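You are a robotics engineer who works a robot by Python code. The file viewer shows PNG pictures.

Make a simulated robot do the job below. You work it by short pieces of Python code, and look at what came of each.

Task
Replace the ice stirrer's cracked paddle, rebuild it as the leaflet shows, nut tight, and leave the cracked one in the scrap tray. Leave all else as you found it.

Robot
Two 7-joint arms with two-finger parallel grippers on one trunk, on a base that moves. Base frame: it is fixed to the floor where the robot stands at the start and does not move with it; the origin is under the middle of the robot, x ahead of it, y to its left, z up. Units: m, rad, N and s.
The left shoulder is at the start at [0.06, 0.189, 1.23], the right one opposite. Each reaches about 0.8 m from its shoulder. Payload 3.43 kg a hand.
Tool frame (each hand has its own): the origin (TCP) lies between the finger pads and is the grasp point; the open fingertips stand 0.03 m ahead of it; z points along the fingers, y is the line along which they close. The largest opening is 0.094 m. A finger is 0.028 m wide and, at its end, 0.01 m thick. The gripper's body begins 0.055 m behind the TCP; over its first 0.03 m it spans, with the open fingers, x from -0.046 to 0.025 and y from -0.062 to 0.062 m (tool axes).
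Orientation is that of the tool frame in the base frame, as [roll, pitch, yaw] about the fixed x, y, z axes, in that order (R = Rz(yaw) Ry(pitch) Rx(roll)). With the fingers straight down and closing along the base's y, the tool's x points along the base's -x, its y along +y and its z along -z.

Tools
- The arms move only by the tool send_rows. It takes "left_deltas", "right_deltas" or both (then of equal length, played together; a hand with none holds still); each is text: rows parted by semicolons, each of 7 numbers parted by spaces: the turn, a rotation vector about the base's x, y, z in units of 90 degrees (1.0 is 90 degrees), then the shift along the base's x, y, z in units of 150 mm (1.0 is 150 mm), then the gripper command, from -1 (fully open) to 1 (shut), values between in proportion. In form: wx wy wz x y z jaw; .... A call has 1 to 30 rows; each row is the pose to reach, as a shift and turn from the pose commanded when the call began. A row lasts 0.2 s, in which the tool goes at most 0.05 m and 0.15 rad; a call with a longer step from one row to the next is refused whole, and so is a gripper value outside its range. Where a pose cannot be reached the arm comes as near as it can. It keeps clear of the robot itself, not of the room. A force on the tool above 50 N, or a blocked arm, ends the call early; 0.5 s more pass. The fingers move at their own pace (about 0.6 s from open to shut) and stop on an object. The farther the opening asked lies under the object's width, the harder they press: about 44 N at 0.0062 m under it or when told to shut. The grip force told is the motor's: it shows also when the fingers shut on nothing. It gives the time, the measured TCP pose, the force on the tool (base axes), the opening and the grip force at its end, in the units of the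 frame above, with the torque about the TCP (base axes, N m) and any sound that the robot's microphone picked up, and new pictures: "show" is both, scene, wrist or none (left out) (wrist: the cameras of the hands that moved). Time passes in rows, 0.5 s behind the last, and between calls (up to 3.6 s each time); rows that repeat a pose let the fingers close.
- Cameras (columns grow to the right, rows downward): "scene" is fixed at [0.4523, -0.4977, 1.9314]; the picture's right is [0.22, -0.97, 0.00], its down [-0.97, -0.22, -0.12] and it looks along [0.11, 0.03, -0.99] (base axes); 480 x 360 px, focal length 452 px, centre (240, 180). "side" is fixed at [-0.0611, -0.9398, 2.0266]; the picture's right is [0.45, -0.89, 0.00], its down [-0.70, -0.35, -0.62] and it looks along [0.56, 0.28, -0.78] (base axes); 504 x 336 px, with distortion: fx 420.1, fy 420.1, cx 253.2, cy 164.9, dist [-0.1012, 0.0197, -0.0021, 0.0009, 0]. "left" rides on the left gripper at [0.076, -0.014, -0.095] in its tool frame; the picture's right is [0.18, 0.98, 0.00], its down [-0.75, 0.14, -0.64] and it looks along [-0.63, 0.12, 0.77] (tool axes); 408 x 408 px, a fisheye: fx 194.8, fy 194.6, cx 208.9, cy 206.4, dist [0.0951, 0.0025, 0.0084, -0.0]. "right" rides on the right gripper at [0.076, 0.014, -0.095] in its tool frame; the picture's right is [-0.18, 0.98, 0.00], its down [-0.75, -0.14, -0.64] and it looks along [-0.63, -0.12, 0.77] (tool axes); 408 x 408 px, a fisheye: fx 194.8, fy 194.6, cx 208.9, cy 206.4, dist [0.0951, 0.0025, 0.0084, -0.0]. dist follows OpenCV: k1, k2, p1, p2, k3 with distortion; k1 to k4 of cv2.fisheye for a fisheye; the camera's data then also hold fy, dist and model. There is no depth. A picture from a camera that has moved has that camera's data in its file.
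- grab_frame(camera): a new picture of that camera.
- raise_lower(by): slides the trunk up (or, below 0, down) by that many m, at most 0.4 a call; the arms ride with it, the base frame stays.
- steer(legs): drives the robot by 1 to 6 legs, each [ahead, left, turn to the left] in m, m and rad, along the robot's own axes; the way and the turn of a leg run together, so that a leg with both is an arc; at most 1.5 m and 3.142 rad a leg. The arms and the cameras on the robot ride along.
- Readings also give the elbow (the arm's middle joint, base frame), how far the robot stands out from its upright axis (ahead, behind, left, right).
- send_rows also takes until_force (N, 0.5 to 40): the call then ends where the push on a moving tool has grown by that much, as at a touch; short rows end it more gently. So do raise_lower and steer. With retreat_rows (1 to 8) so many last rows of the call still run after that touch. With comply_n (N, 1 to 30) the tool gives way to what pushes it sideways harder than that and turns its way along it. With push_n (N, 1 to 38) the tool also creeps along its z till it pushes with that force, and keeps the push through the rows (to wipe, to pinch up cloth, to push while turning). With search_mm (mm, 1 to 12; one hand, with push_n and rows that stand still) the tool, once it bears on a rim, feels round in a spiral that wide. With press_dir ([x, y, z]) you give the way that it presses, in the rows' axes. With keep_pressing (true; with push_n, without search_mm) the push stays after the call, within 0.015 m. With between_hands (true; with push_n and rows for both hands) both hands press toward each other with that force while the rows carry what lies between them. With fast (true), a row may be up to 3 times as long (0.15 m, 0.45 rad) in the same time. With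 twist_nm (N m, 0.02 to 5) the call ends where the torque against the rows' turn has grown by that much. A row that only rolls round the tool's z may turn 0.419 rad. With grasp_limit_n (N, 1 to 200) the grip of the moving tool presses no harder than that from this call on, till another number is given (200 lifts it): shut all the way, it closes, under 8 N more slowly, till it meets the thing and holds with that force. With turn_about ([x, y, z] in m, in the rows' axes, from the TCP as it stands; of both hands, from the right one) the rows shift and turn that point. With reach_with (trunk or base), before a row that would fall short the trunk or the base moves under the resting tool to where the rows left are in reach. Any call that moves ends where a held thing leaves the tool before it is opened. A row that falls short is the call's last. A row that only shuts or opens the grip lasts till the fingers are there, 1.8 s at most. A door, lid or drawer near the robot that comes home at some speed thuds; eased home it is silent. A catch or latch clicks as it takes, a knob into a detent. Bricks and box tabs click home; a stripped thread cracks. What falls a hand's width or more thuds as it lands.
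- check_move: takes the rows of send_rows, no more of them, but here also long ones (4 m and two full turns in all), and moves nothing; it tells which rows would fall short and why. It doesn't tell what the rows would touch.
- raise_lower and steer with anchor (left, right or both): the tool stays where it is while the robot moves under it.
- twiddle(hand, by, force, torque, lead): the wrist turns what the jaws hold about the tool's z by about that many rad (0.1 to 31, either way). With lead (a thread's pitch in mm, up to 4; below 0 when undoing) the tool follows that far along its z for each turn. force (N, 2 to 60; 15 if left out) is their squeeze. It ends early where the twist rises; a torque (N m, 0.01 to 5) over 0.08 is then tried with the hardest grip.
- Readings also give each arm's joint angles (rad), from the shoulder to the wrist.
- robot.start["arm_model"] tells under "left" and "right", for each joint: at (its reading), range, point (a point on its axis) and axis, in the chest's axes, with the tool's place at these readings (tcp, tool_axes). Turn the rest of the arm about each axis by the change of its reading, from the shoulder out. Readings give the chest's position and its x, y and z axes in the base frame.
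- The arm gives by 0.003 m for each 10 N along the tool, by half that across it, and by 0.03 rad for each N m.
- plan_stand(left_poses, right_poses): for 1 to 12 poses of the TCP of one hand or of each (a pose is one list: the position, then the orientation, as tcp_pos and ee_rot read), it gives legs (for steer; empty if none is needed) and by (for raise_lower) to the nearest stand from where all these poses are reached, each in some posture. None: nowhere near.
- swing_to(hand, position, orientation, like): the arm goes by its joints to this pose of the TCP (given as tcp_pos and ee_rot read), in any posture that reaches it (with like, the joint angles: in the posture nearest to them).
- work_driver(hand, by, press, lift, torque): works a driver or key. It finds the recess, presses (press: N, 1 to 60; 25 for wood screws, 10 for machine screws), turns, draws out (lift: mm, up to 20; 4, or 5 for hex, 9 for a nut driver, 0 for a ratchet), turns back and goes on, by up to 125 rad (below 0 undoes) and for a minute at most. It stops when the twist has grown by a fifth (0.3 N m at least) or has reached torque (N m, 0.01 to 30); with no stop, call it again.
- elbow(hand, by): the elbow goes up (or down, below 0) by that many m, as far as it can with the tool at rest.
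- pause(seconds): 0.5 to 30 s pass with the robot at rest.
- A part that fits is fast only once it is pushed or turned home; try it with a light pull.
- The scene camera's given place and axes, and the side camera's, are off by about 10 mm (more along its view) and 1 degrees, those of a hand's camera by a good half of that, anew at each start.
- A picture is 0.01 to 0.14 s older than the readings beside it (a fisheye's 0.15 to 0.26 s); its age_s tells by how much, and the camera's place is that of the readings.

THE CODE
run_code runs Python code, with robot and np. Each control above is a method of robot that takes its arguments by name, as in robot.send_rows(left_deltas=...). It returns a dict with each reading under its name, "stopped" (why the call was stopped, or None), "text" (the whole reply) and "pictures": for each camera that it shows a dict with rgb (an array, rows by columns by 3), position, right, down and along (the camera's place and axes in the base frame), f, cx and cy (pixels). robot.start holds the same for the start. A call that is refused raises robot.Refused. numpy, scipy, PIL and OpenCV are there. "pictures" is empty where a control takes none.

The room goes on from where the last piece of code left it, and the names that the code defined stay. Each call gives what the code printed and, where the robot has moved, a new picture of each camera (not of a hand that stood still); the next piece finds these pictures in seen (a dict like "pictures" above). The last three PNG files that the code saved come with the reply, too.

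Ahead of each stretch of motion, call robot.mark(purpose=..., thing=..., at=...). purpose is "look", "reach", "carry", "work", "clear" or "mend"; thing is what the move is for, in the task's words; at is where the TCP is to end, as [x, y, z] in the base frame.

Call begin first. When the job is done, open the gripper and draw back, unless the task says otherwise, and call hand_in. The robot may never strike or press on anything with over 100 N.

Request:
begin()

```text
The code runs in /workdir/runs/start0.
clock: 0.0
left_tcp_pos: [0.412, -0.0498, 1.1326]
left_ee_rot: [-3.141, -0.003, -3.141]
left_force: [0.4, -0.9, 0.6]
left_moment: [0.03, 0.02, 0.04]
left_gripper_width: 0.0942
left_finger_force: 0.0
left_joint angles: [-0.597, 0.51, 0.059, 1.691, 0.0, 0.881, 0.597]
left_elbow: [0.2198, 0.0798, 1.4855]
right_tcp_pos: [0.2773, -0.3893, 1.2001]
right_ee_rot: [3.139, -0.001, 3.141]
right_force: [0.3, -0.2, -1.4]
right_moment: [0.01, 0.01, 0.05]
right_gripper_width: 0.094
right_finger_force: 0.0
right_joint angles: [0.744, -0.031, 0.201, 2.039, 0.0, 0.932, -0.744]
right_elbow: [0.1027, -0.227, 1.5392]
trunk travel left (down, up): [-0.802, 0.188]
robot x, y, heading: [0.0044, 0.0024, 0.001]
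stands out: [0.465, 0.23, 0.279, 0.451]
chest position: [0.0016, -0.0018, 1.23]
chest axes: [[1.0, 0.0, -0.001], [0.0, 1.0, 0.0011], [0.001, -0.0011, 1.0]]
at 0 s; pictures: scene, right, left, side
```

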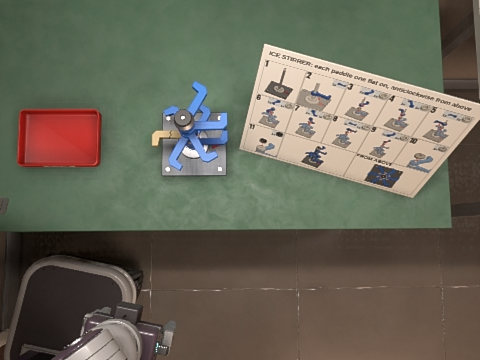

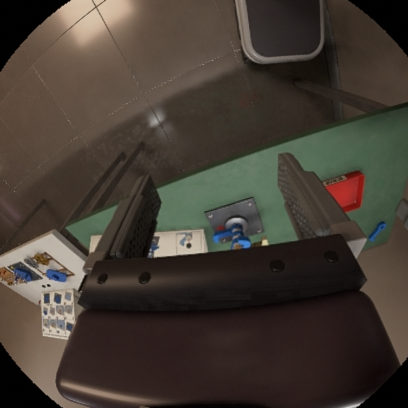

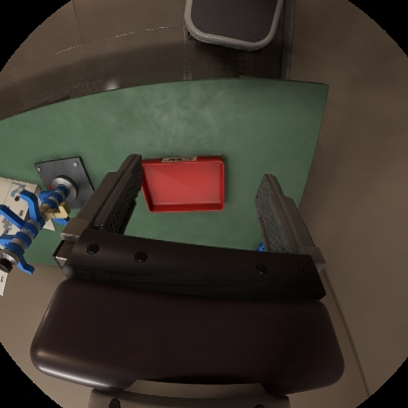

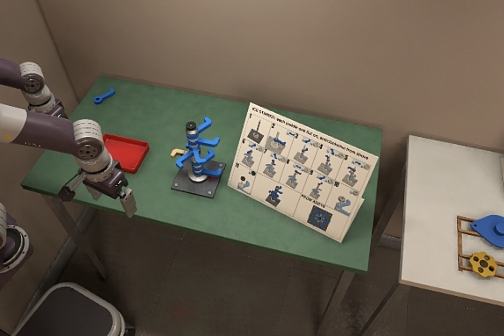

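```python
from PIL import Image
import numpy as np, cv2
print(robot.start.keys())
for k,v in robot.start['pictures'].items():
    print(k,{a:b for a,b in v.items() if a!='rgb'})
print(robot.start['arm_model'])
def save(rgb,name,box=None,s=4):
    im=Image.fromarray(rgb)
    if box: im=im.crop(box)
    im=im.resize((int(im.width*s),int(im.height*s)),Image.LANCZOS); im.save(name)
P=robot.start['pictures']
save(P['scene']['rgb'],'a.png',(235,35,480,205),6)
save(P['scene']['rgb'],'b.png',(140,70,250,190),8)
save(P['side']['rgb'],'c.png',(80,70,390,250),5)
```

```text
dict_keys(['stopped', 'text', 'clock', 'left_tcp_pos', 'left_ee_rot', 'left_force', 'left_moment', 'left_gripper_width', 'left_finger_force', 'left_joint angles', 'left_elbow', 'right_tcp_pos', 'right_ee_rot', 'right_force', 'right_moment', 'right_gripper_width', 'right_finger_force', 'right_joint angles', 'right_elbow', 'trunk travel left (down, up)', 'robot x, y, heading', 'stands out', 'chest position', 'chest axes', 'pictures', 'arm_model'])
scene {'position': array([ 0.4523, -0.4977,  1.9314]), 'right': array([ 0.2241, -0.9746,  0.    ]), 'down': array([-0.968 , -0.2226, -0.1157]), 'along': array([ 0.1127,  0.0259, -0.9933]), 'f': 452.3, 'cx': 240.0, 'cy': 180.0, 'age_s': 0.021}
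right {'position': array([ 0.2014, -0.3745,  1.2962]), 'right': array([0.1827, 0.9832, 0.0018]), 'down': array([ 0.755 , -0.1415,  0.6404]), 'along': array([ 0.6298, -0.1157, -0.7681]), 'f': 194.8, 'cx': 208.9, 'cy': 206.4, 'fy': 194.6, 'dist': array([ 0.0951,  0.0025,  0.0084, -0.    ]), 'model': 'fisheye', 'age_s': 0.179}
left {'position': array([ 0.3335, -0.0636,  1.228 ]), 'right': array([-0.1845,  0.9829,  0.0012]), 'down': array([0.7552, 0.141 , 0.6401]), 'along': array([ 0.629 ,  0.1191, -0.7682]), 'f': 194.8, 'cx': 208.9, 'cy': 206.4, 'fy': 194.6, 'dist': array([ 0.0951,  0.0025,  0.0084, -0.    ]), 'model': 'fisheye', 'age_s': 0.163}
side {'position': array([-0.0611, -0.9398,  2.0266]), 'right': array([ 0.4541, -0.891 ,  0.    ]), 'down': array([-0.6965, -0.355 , -0.6236]), 'along': array([ 0.5556,  0.2831, -0.7817]), 'f': 420.1, 'cx': 253.2, 'cy': 164.9, 'fy': 420.1, 'dist': array([-0.1012,  0.0197, -0.0021,  0.0009,  0.    ]), 'model': 'radial', 'age_s': 0.037}
{'left': {'at': [-0.59673, 0.50964, 0.05986, 1.69087, 0.00052, 0.88104, 0.5962], 'range': [[-2.25147, 2.25147], [-0.31416, 2.70526], [-0.45379, 1.65806], [0.03491, 2.56563], [-2.86234, 2.86234], [-2.00713, 0.95993], [-3.00197, 3.00197]], 'point': [[0.0589, 0.1901, -0.0998], [0.0588, 0.1902, 0.0002], [0.1227, 0.1468, 0.1389], [0.2176, 0.0824, 0.2541], [0.2911, 0.0325, 0.2259], [0.4086, -0.0474, 0.1091], [0.4086, -0.0475, 0.0391]], 'axis': [[-0.001, 0.0011, 1.0], [0.562, 0.8272, -0.0004], [0.562, 0.8272, -0.0004], [0.562, 0.8272, -0.0004], [-0.6387, 0.4342, 0.6352], [0.5617, 0.8273, -0.0007], [-0.0008, 0.0014, 1.0]], 'slides': [False, False, False, False, False, False, False], 'tcp': [0.4087, -0.0477, -0.0959], 'tool_axes': [[-1.0, 0.0003, -0.0008], [0.0003, 1.0, -0.0014], [0.0008, -0.0014, -1.0]]}, 'right':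 {'at': [0.74281, -0.03159, 0.20141, 2.03942, -0.00017, 0.93235, -0.74264], 'range': [[-2.25147, 2.25147], [-0.31416, 2.70526], [-0.45379, 1.65806], [0.03491, 2.56563], [-2.86234, 2.86234], [-2.00713, 0.95993], [-3.00197, 3.00197]], 'point': [[0.0589, -0.1876, -0.0993], [0.0588, -0.1875, 0.0007], [0.0549, -0.1839, 0.1593], [0.0997, -0.225, 0.31], [0.1662, -0.286, 0.2865], [0.2751, -0.386, 0.1771], [0.2752, -0.3861, 0.1071]], 'axis': [[0.001, -0.0011, -1.0], [0.6763, 0.7366, -0.0001], [0.6763, 0.7366, -0.0001], [0.6763, 0.7366, -0.0001], [0.5921, -0.5438, -0.5947], [0.6763, 0.7367, -0.0003], [0.0009, -0.0012, -1.0]], 'slides': [False, False, False, False, False, False, False], 'tcp': [0.2753, -0.3863, -0.0279], 'tool_axes': [[-1.0, 0.0, -0.0009], [0.0, 1.0, -0.0012], [0.0009, -0.0012, -1.0]]}}
at 0 s; pictures: a.png, b.png, c.png
```

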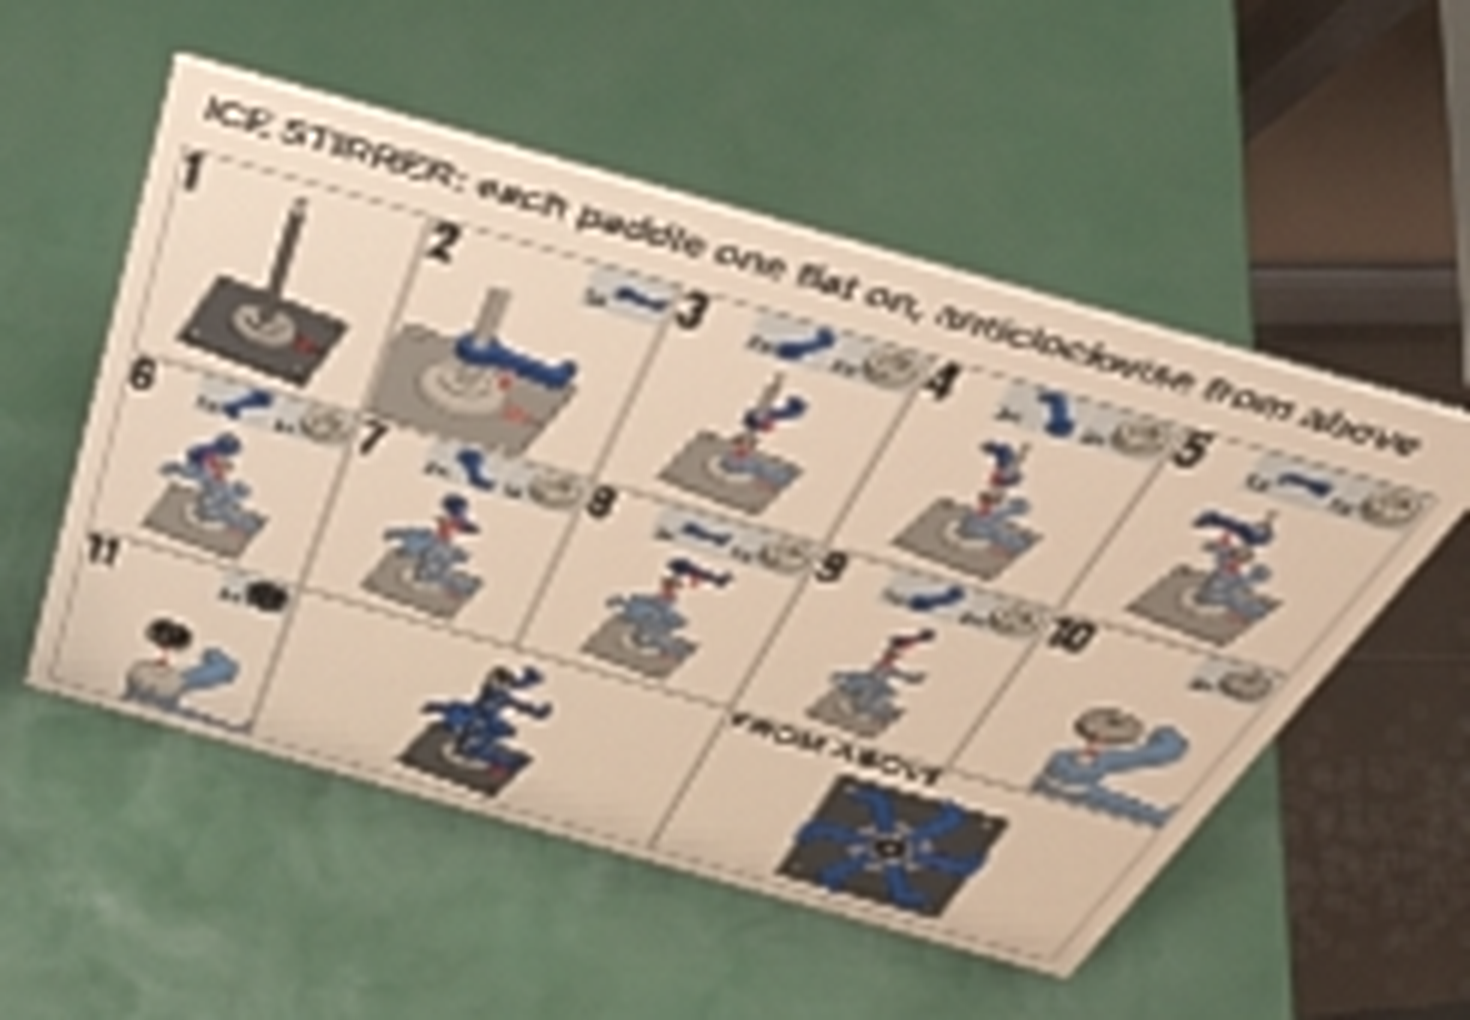

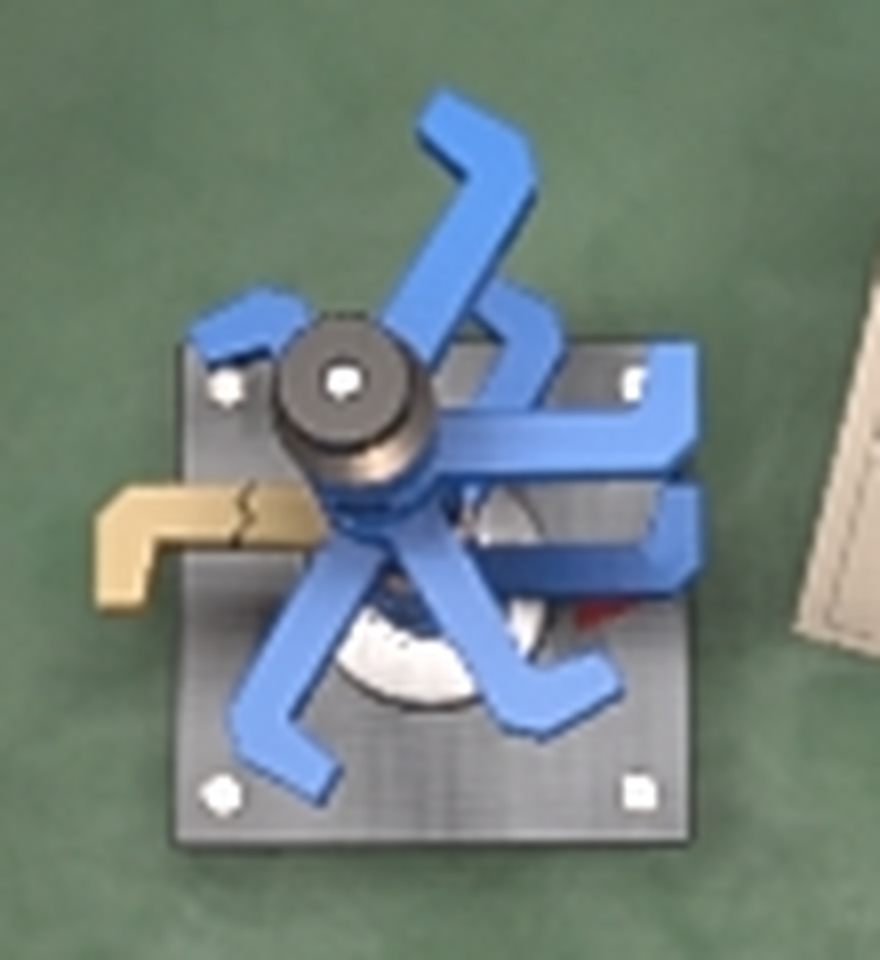

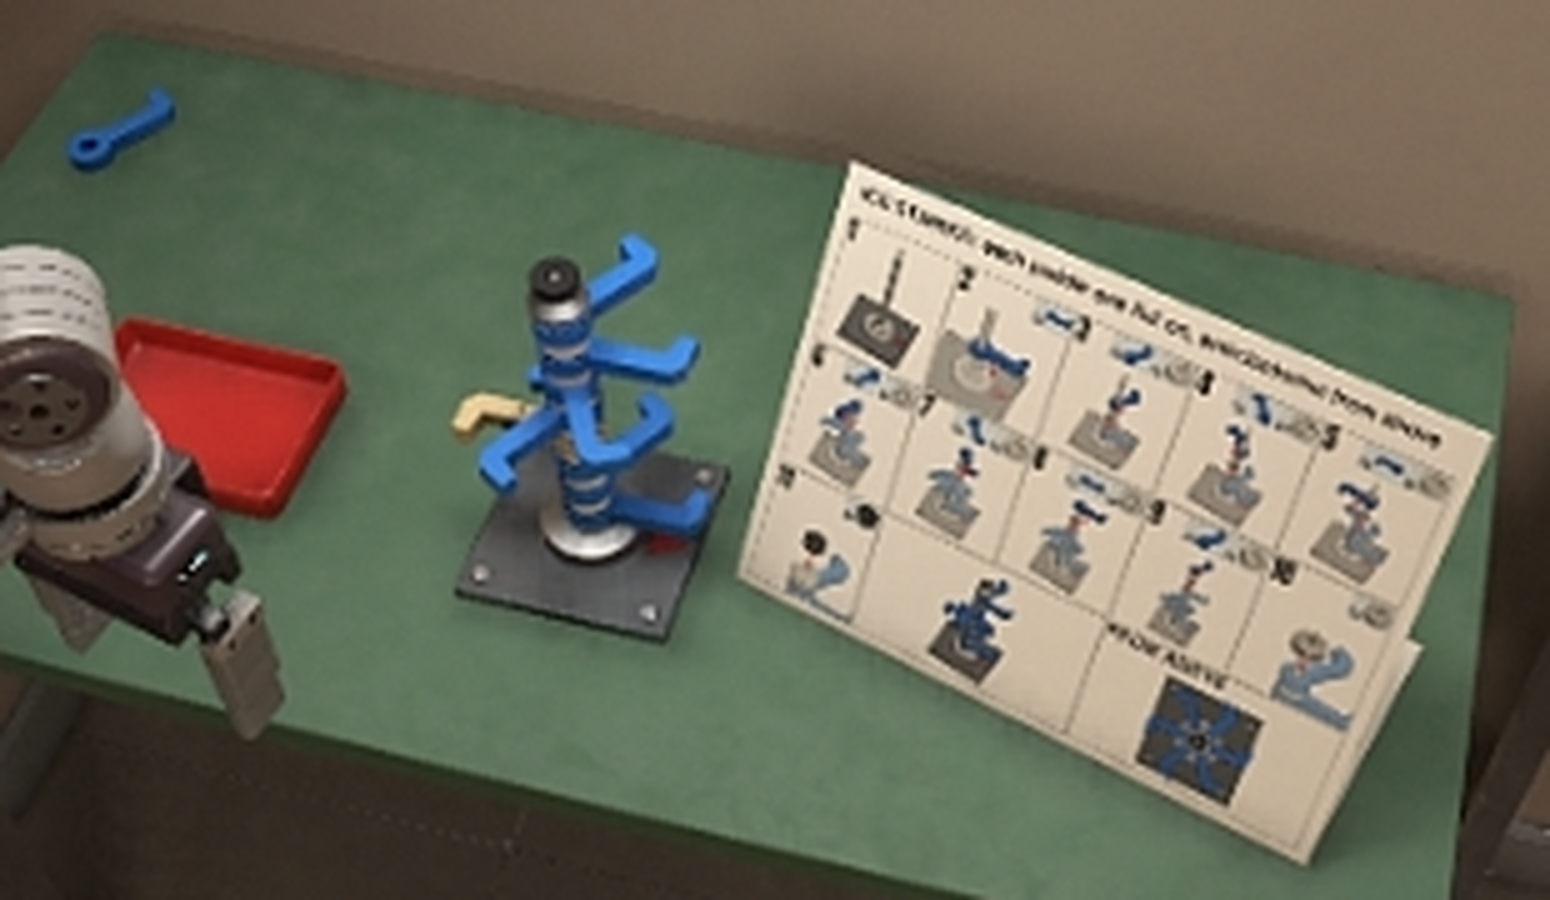

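```python
def grab(cam,n=1):
    fr=[]
    for i in range(n):
        r=robot.grab_frame(camera=cam)
        p=r['pictures'][cam]; fr.append(p['rgb'].astype(float))
    p=dict(p); p['rgb']=np.clip(np.mean(fr,0)+.5,0,255).astype(np.uint8); p['frames']=fr
    return p
S0={c:grab(c,6) for c in ['scene','side','left','right']}
for c in S0: print(c,np.std(S0[c]['frames'],0).mean(), S0[c]['position'])
print(robot.grab_frame(camera='scene')['text'])
save(S0['side']['rgb'],'a.png',(160,110,235,205),12)
save(S0['left']['rgb'],'b.png',(0,140,110,290),8)
save(S0['right']['rgb'],'c.png',(130,160,400,270),6)
```

```text
scene 0.6733006125313861 [ 0.4523 -0.4977  1.9314]
side 0.6656075530270993 [-0.0611 -0.9398  2.0266]
left 2.6478152895276503 [ 0.3335 -0.0636  1.228 ]
right 3.867391236023849 [ 0.2014 -0.3745  1.2962]
taken
at 0 s; pictures: a.png, b.png, c.png
```

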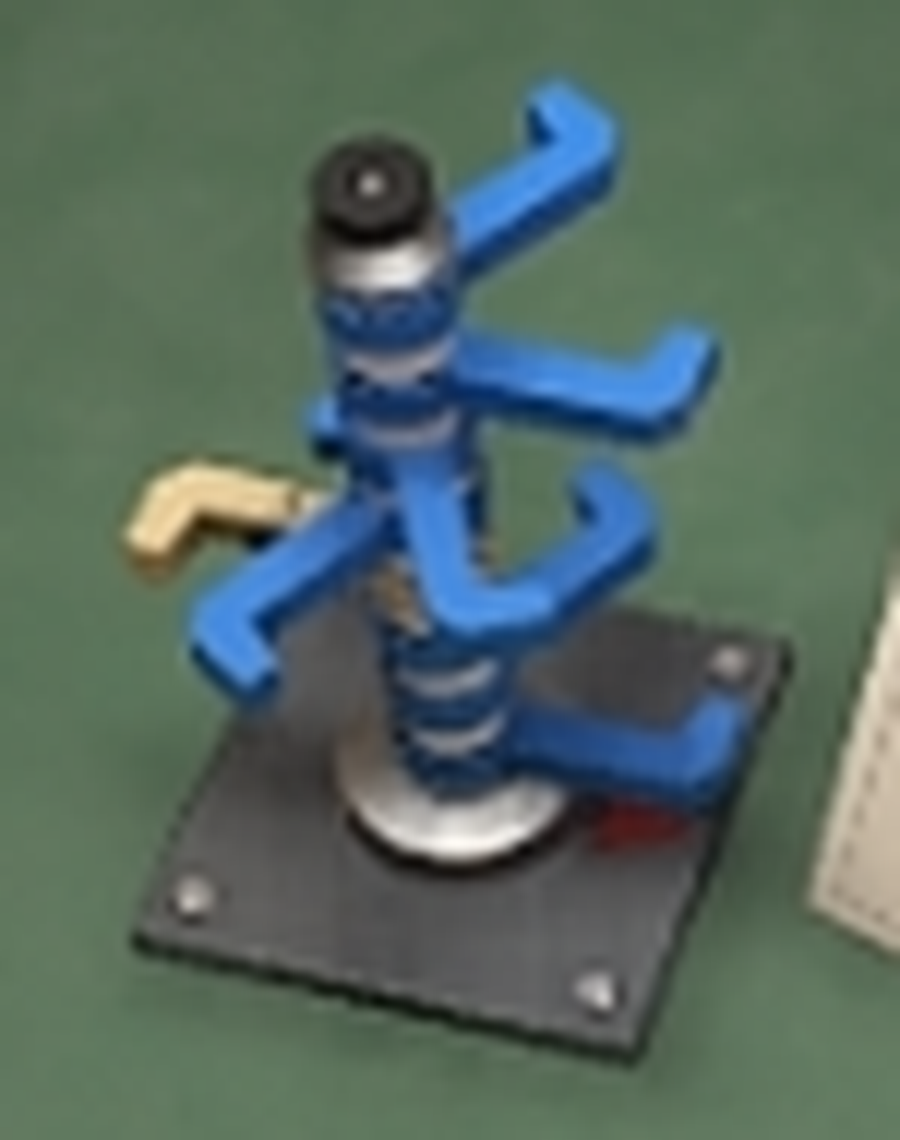

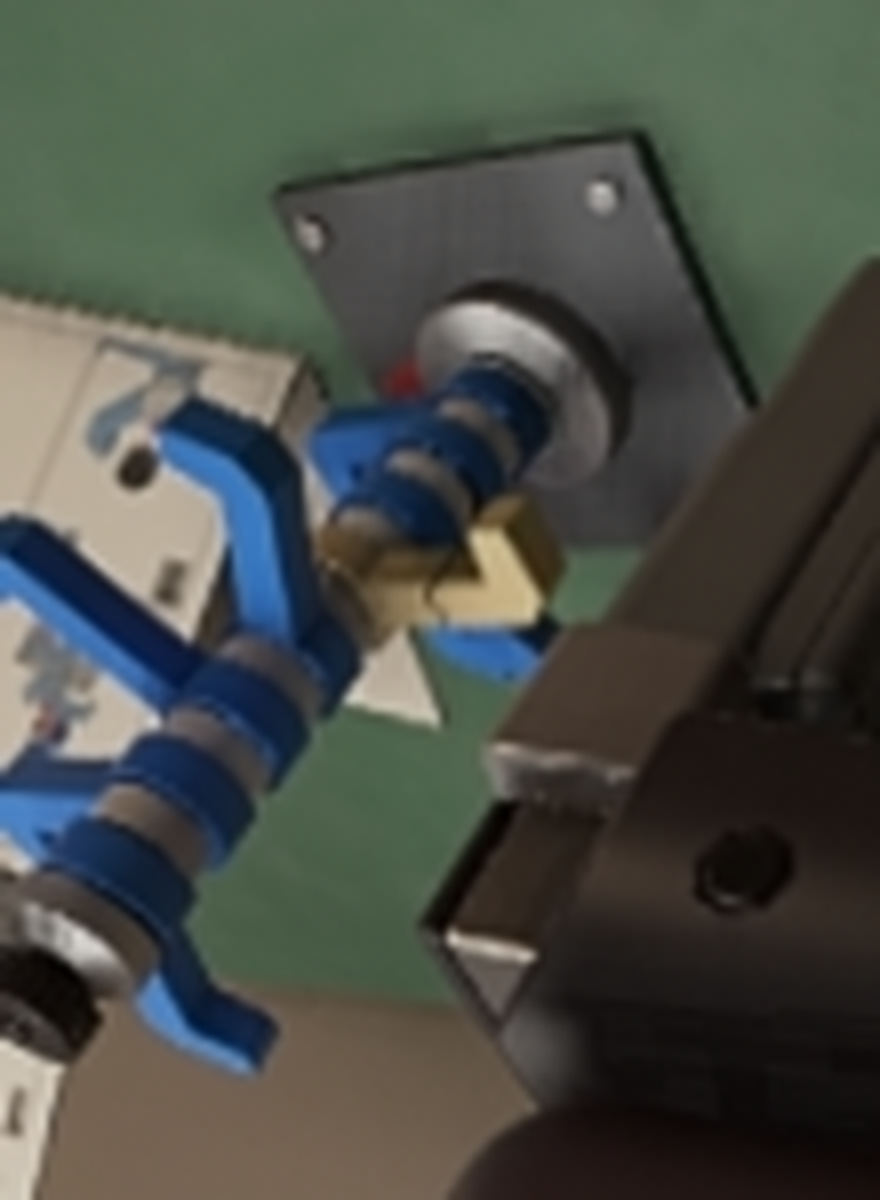

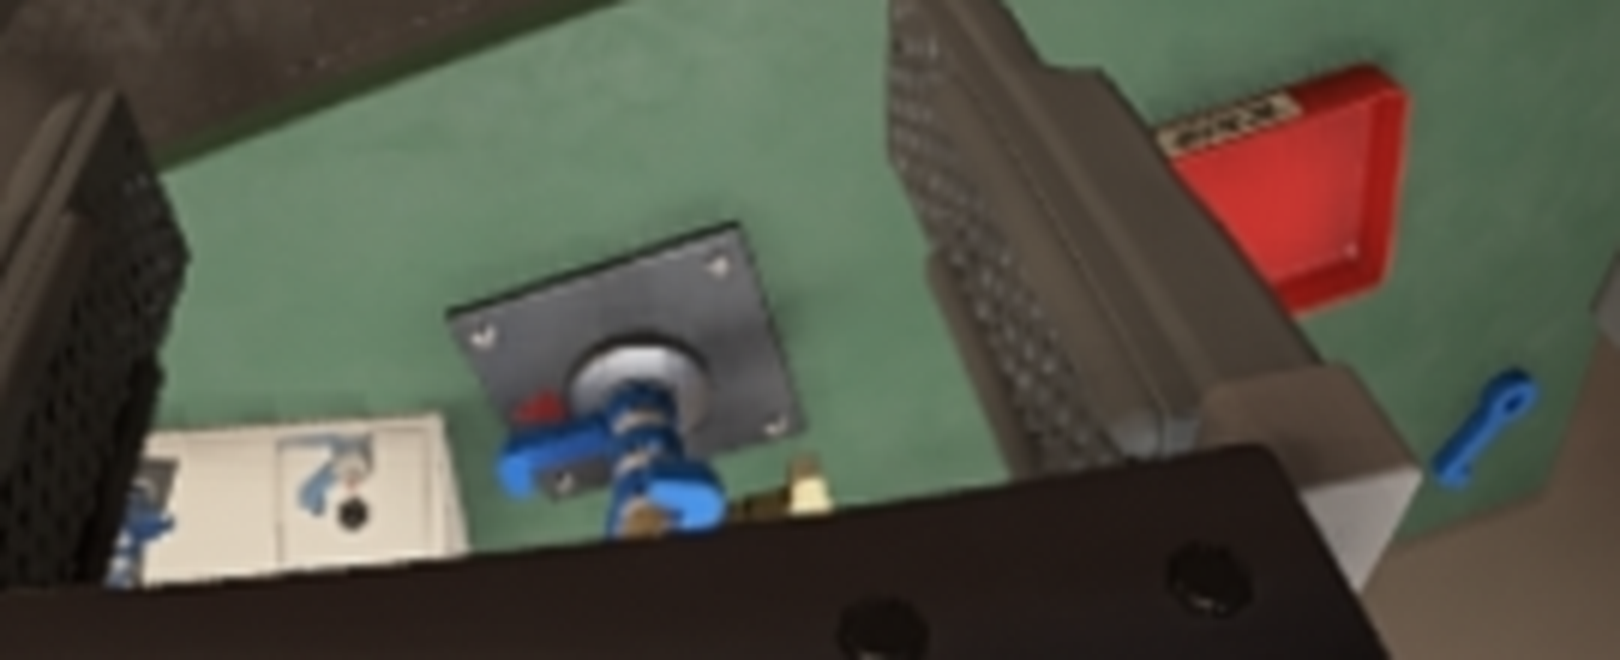

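```python
from scipy.spatial.transform import Rotation as Rot
from scipy.optimize import least_squares
np.set_printoptions(precision=4,suppress=True,linewidth=150)
def camR(p):
    M=np.array([p['right'],p['down'],p['along']],float)
    u,s,vt=np.linalg.svd(M); return u@vt
def proj(p,X):
    X=np.atleast_2d(np.array(X,float)); c=(X-p['position'])@camR(p).T
    fx=p['f']; fy=p.get('fy',fx); m=p.get('model')
    if m=='fisheye':
        r=np.hypot(c[:,0],c[:,1])+1e-12; th=np.arctan2(r,c[:,2]); k=p['dist']
        td=th*(1+k[0]*th**2+k[1]*th**4+k[2]*th**6+k[3]*th**8)
        x=c[:,0]/r*td; y=c[:,1]/r*td
    else:
        x=c[:,0]/c[:,2]; y=c[:,1]/c[:,2]
        if m=='radial':
            k1,k2,p1,p2,k3=p['dist']; r2=x*x+y*y; g=1+k1*r2+k2*r2**2+k3*r2**3
            x,y=x*g+2*p1*x*y+p2*(r2+2*x*x), y*g+p1*(r2+2*y*y)+2*p2*x*y
    return np.stack([fx*x+p['cx'],fy*y+p['cy']],1)
def ray(p,uv):
    fx=p['f']; fy=p.get('fy',fx); m=p.get('model')
    x=(uv[0]-p['cx'])/fx; y=(uv[1]-p['cy'])/fy
    if m=='fisheye':
        td=np.hypot(x,y); k=p['dist']; th=td
        for i in range(30):
            th-= (th*(1+k[0]*th**2+k[1]*th**4+k[2]*th**6+k[3]*th**8)-td)/(1+3*k[0]*th**2+5*k[1]*th**4+7*k[2]*th**6+9*k[3]*th**8)
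        d=np.array([x/td*np.sin(th),y/td*np.sin(th),np.cos(th)])
    else:
        if m=='radial':
            x,y=cv2.undistortPoints(np.array([[[x,y]]]),np.eye(3),np.array(p['dist']))[0,0]
        d=np.array([x,y,1.]); d/=np.linalg.norm(d)
    return camR(p).T@d
def onz(p,uv,z):
    d=ray(p,uv); return p['position']+d*(z-p['position'][2])/d[2]
def tri(obs):
    A=np.zeros((3,3)); b=np.zeros(3)
    for p,uv in obs:
        d=ray(p,uv); M=np.eye(3)-np.outer(d,d); A+=M; b+=M@p['position']
    X=np.linalg.solve(A,b)
    return X,[np.round(proj(p,X)[0]-uv,1) for p,uv in obs]
# crop coords -> image coords (edge-based: pixel i spans i..i+1)
def cc(box,s): return lambda u,v:(box[0]+u/s,box[1]+v/s)
sc=cc((140,70),8); sd=cc((160,110),12); lf=cc((0,140),8); rt=cc((130,160),6)
pts={
 'boltNL':[('scene',sc(221,795)),('side',sd(192,895)),('left',lf(602,195)),('right',rt(719,265))],
 'boltNR':[('scene',sc(639,792)),('side',sd(597,990)),('left',lf(311,234)),('right',rt(484,335))],
 'boltFR':[('scene',sc(637,385)),('side',sd(730,660)),('right',rt(565,482))],
 'boltFL':[('scene',sc(227,387)),('right',rt(776,424))],
 'cornNL':[('scene',sc(174,842)),('side',sd(133,937)),('left',lf(637,137)),('right',rt(738,227))],
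 'cornNR':[('scene',sc(691,840)),('side',sd(637,1050)),('left',lf(277,193)),('right',rt(447,317))],
 'top':[('scene',sc(343,381)),('side',sd(372,183))],
 'spare':[('side',(80+92/5,70+146/5)),('right',rt(1513,400))],
}
for k,o in pts.items():
    print(k,*tri([(S0[c],uv) for c,uv in o]))
    if len(o)>2: print('   fixed only',*tri([(S0[c],uv) for c,uv in o[:2]]))
```

```text
boltNL [ 0.5581 -0.3182  0.8783] [array([8. , 1.9]), array([-3.2, -0.8]), array([1.8, 1.4]), array([1.9, 0. ])]
   fixed only [ 0.5689 -0.3036  0.8491] [array([ 4.9, -2.1]), array([-3.7,  0.4])]
boltNR [ 0.5863 -0.4352  0.8727] [array([7.1, 2. ]), array([-3. , -0.9]), array([1.6, 0.9]), array([1.6, 0. ])]
   fixed only [ 0.5983 -0.4241  0.8413] [array([ 4.1, -2. ]), array([-3.2,  0.6])]
boltFR [ 0.7115 -0.4067  0.8645] [array([7.7, 0.6]), array([-2.7, -0.9]), array([ 2.6, -0.7])]
   fixed only [ 0.724  -0.3945  0.8346] [array([ 4.4, -2.2]), array([-3.3,  0.7])]
boltFL [ 0.6765 -0.2844  0.8783] [array([5.4, 1.7]), array([4.1, 0.2])]
cornNL [ 0.5422 -0.3073  0.8718] [array([8.2, 1.9]), array([-3.3, -1. ]), array([1.8, 1.4]), array([ 1.9, -0.1])]
   fixed only [ 0.5526 -0.2921  0.8413] [array([ 5.1, -2.2]), array([-3.8,  0.3])]
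cornNR [ 0.5775 -0.4524  0.8652] [array([6.8, 1.6]), array([-3.1, -0.8]), array([1.4, 0.8]), array([ 1.5, -0. ])]
   fixed only [ 0.5882 -0.4427  0.8363] [array([ 4.1, -2. ]), array([-3.2,  0.6])]
top [ 0.6456 -0.3527  1.0957] [array([ 5.3, -2.5]), array([-3.6,  0.5])]
spare [0.7757 0.2046 0.8729] [array([-1.4, -0.3]), array([-1.5,  0.3])]
at 0 s; pictures: none, as the robot has not moved
```

```python
save(S0['left']['rgb'],'a.png',None,3.5)
save(S0['side']['rgb'],'b.png',None,3)
save(S0['scene']['rgb'],'c.png',None,3)
```

```text
at 0 s; pictures: a.png, b.png, c.png
```

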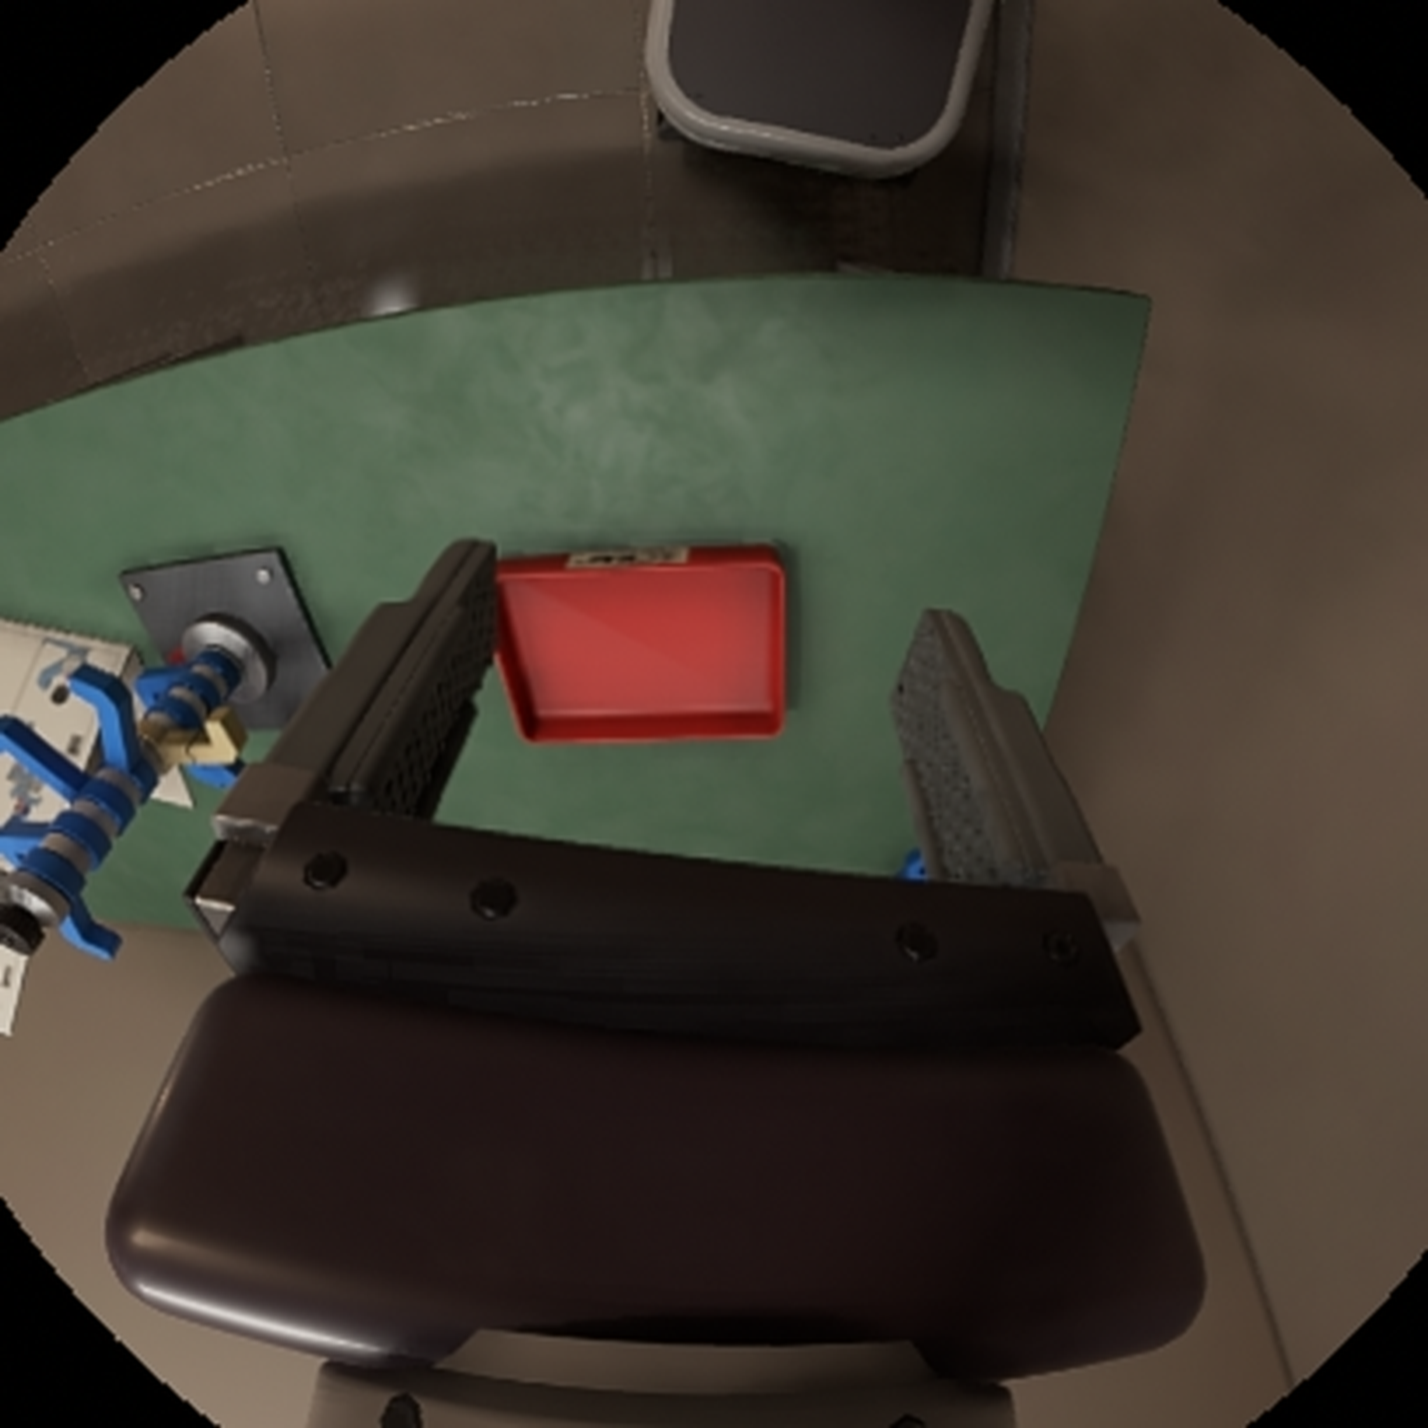

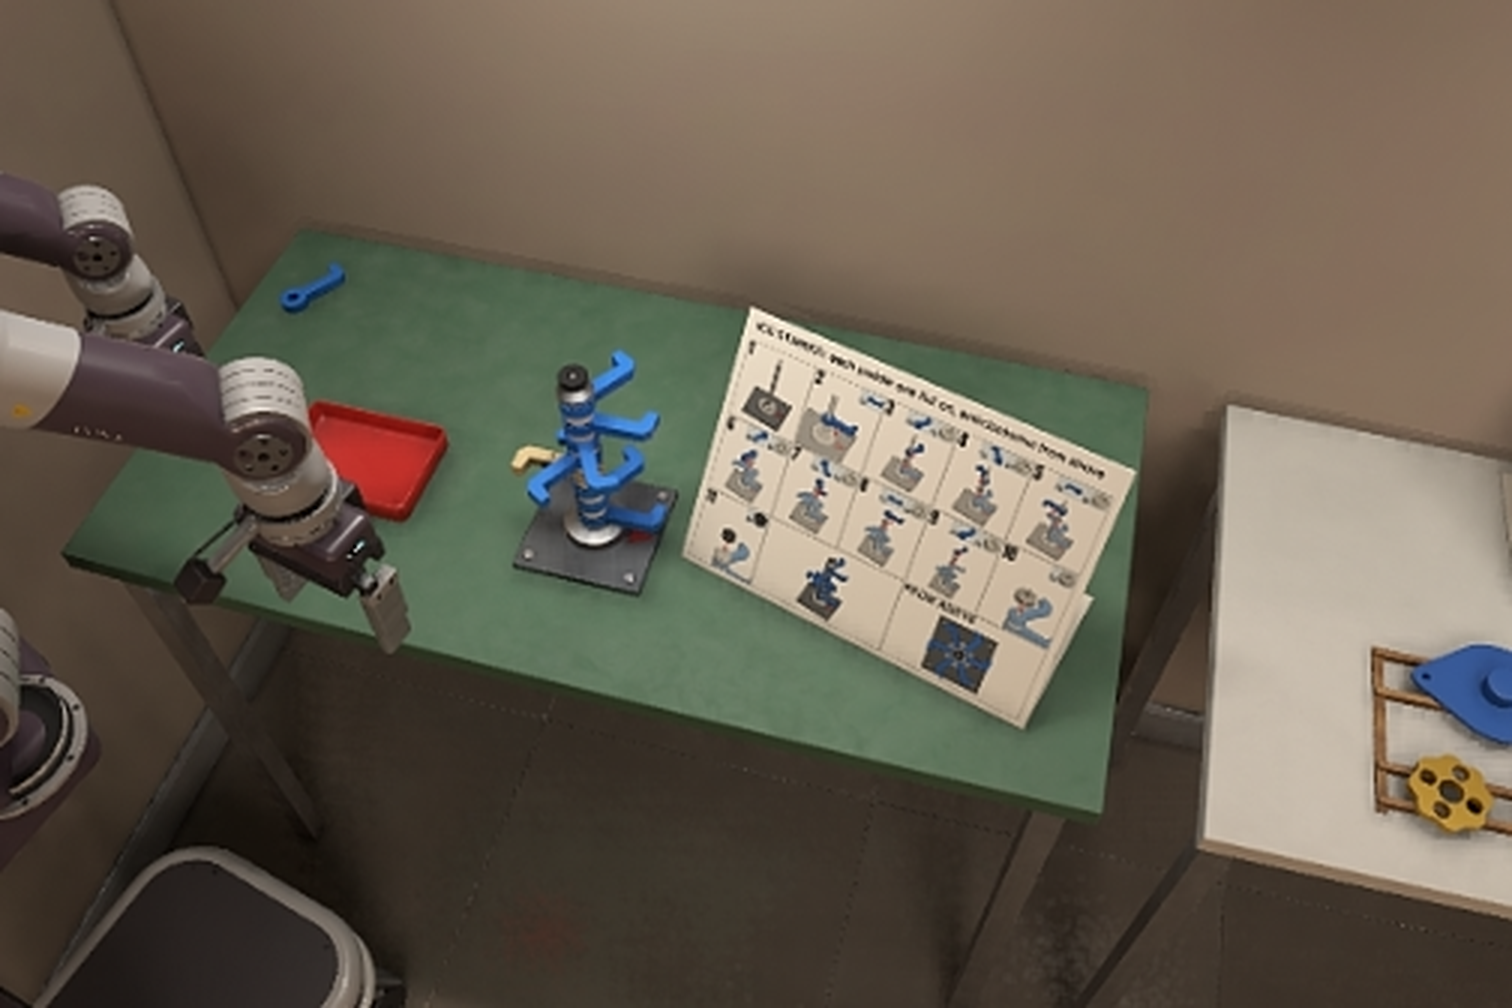

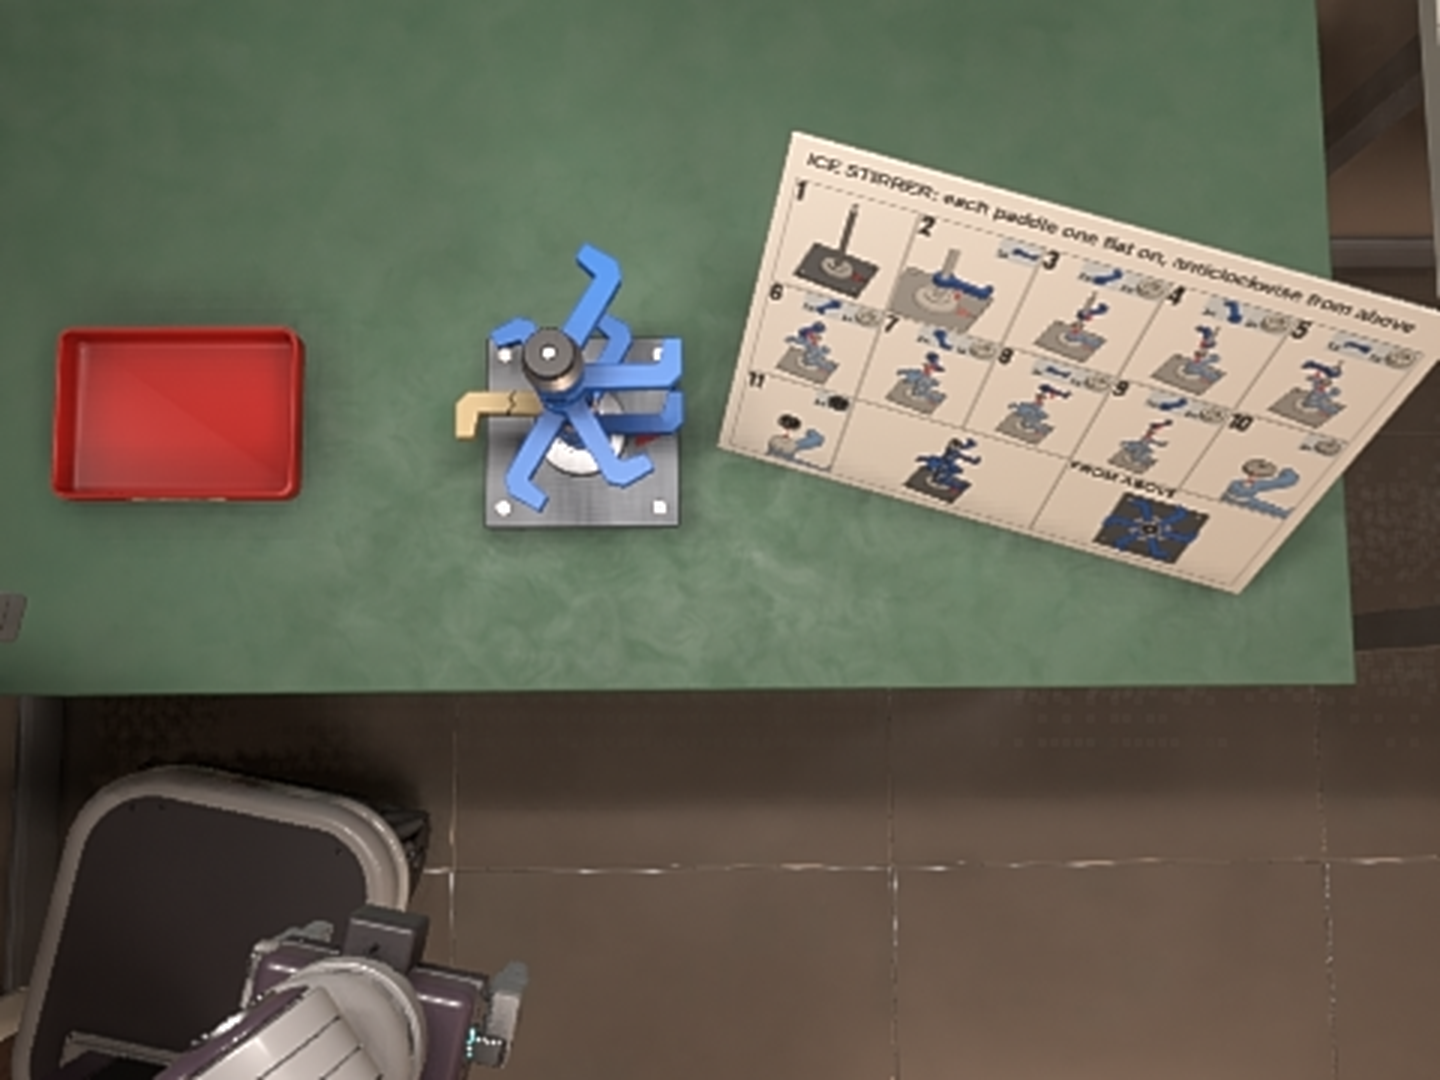

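```python
from PIL import ImageDraw
def Rof(rpy): return Rot.from_euler('xyz',rpy).as_matrix()
st=robot.start
def overlay(p,lines,name,box=None,s=4,pts=None):
    im=Image.fromarray(p['rgb'])
    if box is None: box=(0,0,im.width,im.height)
    im=im.crop(box); im=im.resize((int(im.width*s),int(im.height*s)),Image.LANCZOS); d=ImageDraw.Draw(im)
    for L in lines:
        col='yellow'
        if isinstance(L,tuple): L,col=L
        uv=(proj(p,L)-box[:2])*s; d.line([tuple(q) for q in uv],fill=col,width=1)
    if pts is not None:
        for q in (proj(p,pts)-box[:2])*s: d.ellipse([q[0]-2,q[1]-2,q[0]+2,q[1]+2],fill='red')
    if name: im.save(name)
    return im
def fingers(pos,R,w):
    out=[]
    for sg in (-1,1):
        L=np.array([[.014,sg*w/2,-.055],[.014,sg*w/2,.03],[-.014,sg*w/2,.03],[-.014,sg*w/2,-.055]])
        out.append(L@R.T+pos)
        L=np.array([[.014,sg*w/2,.03],[.014,sg*(w/2+.01),.03],[-.014,sg*(w/2+.01),.03],[-.014,sg*w/2,.03]])
        out.append(L@R.T+pos)
    return out
FL=fingers(np.array(st['left_tcp_pos']),Rof(st['left_ee_rot']),.094)
FR=fingers(np.array(st['right_tcp_pos']),Rof(st['right_ee_rot']),.094)
overlay(S0['left'],FL,'a.png',(50,130,340,290),5)
overlay(S0['right'],FR,'b.png',(60,130,380,300),5)
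overlay(S0['side'],FR,'c.png',(40,140,160,230),10)
```

```text
at 0 s; pictures: a.png, b.png, c.png
```

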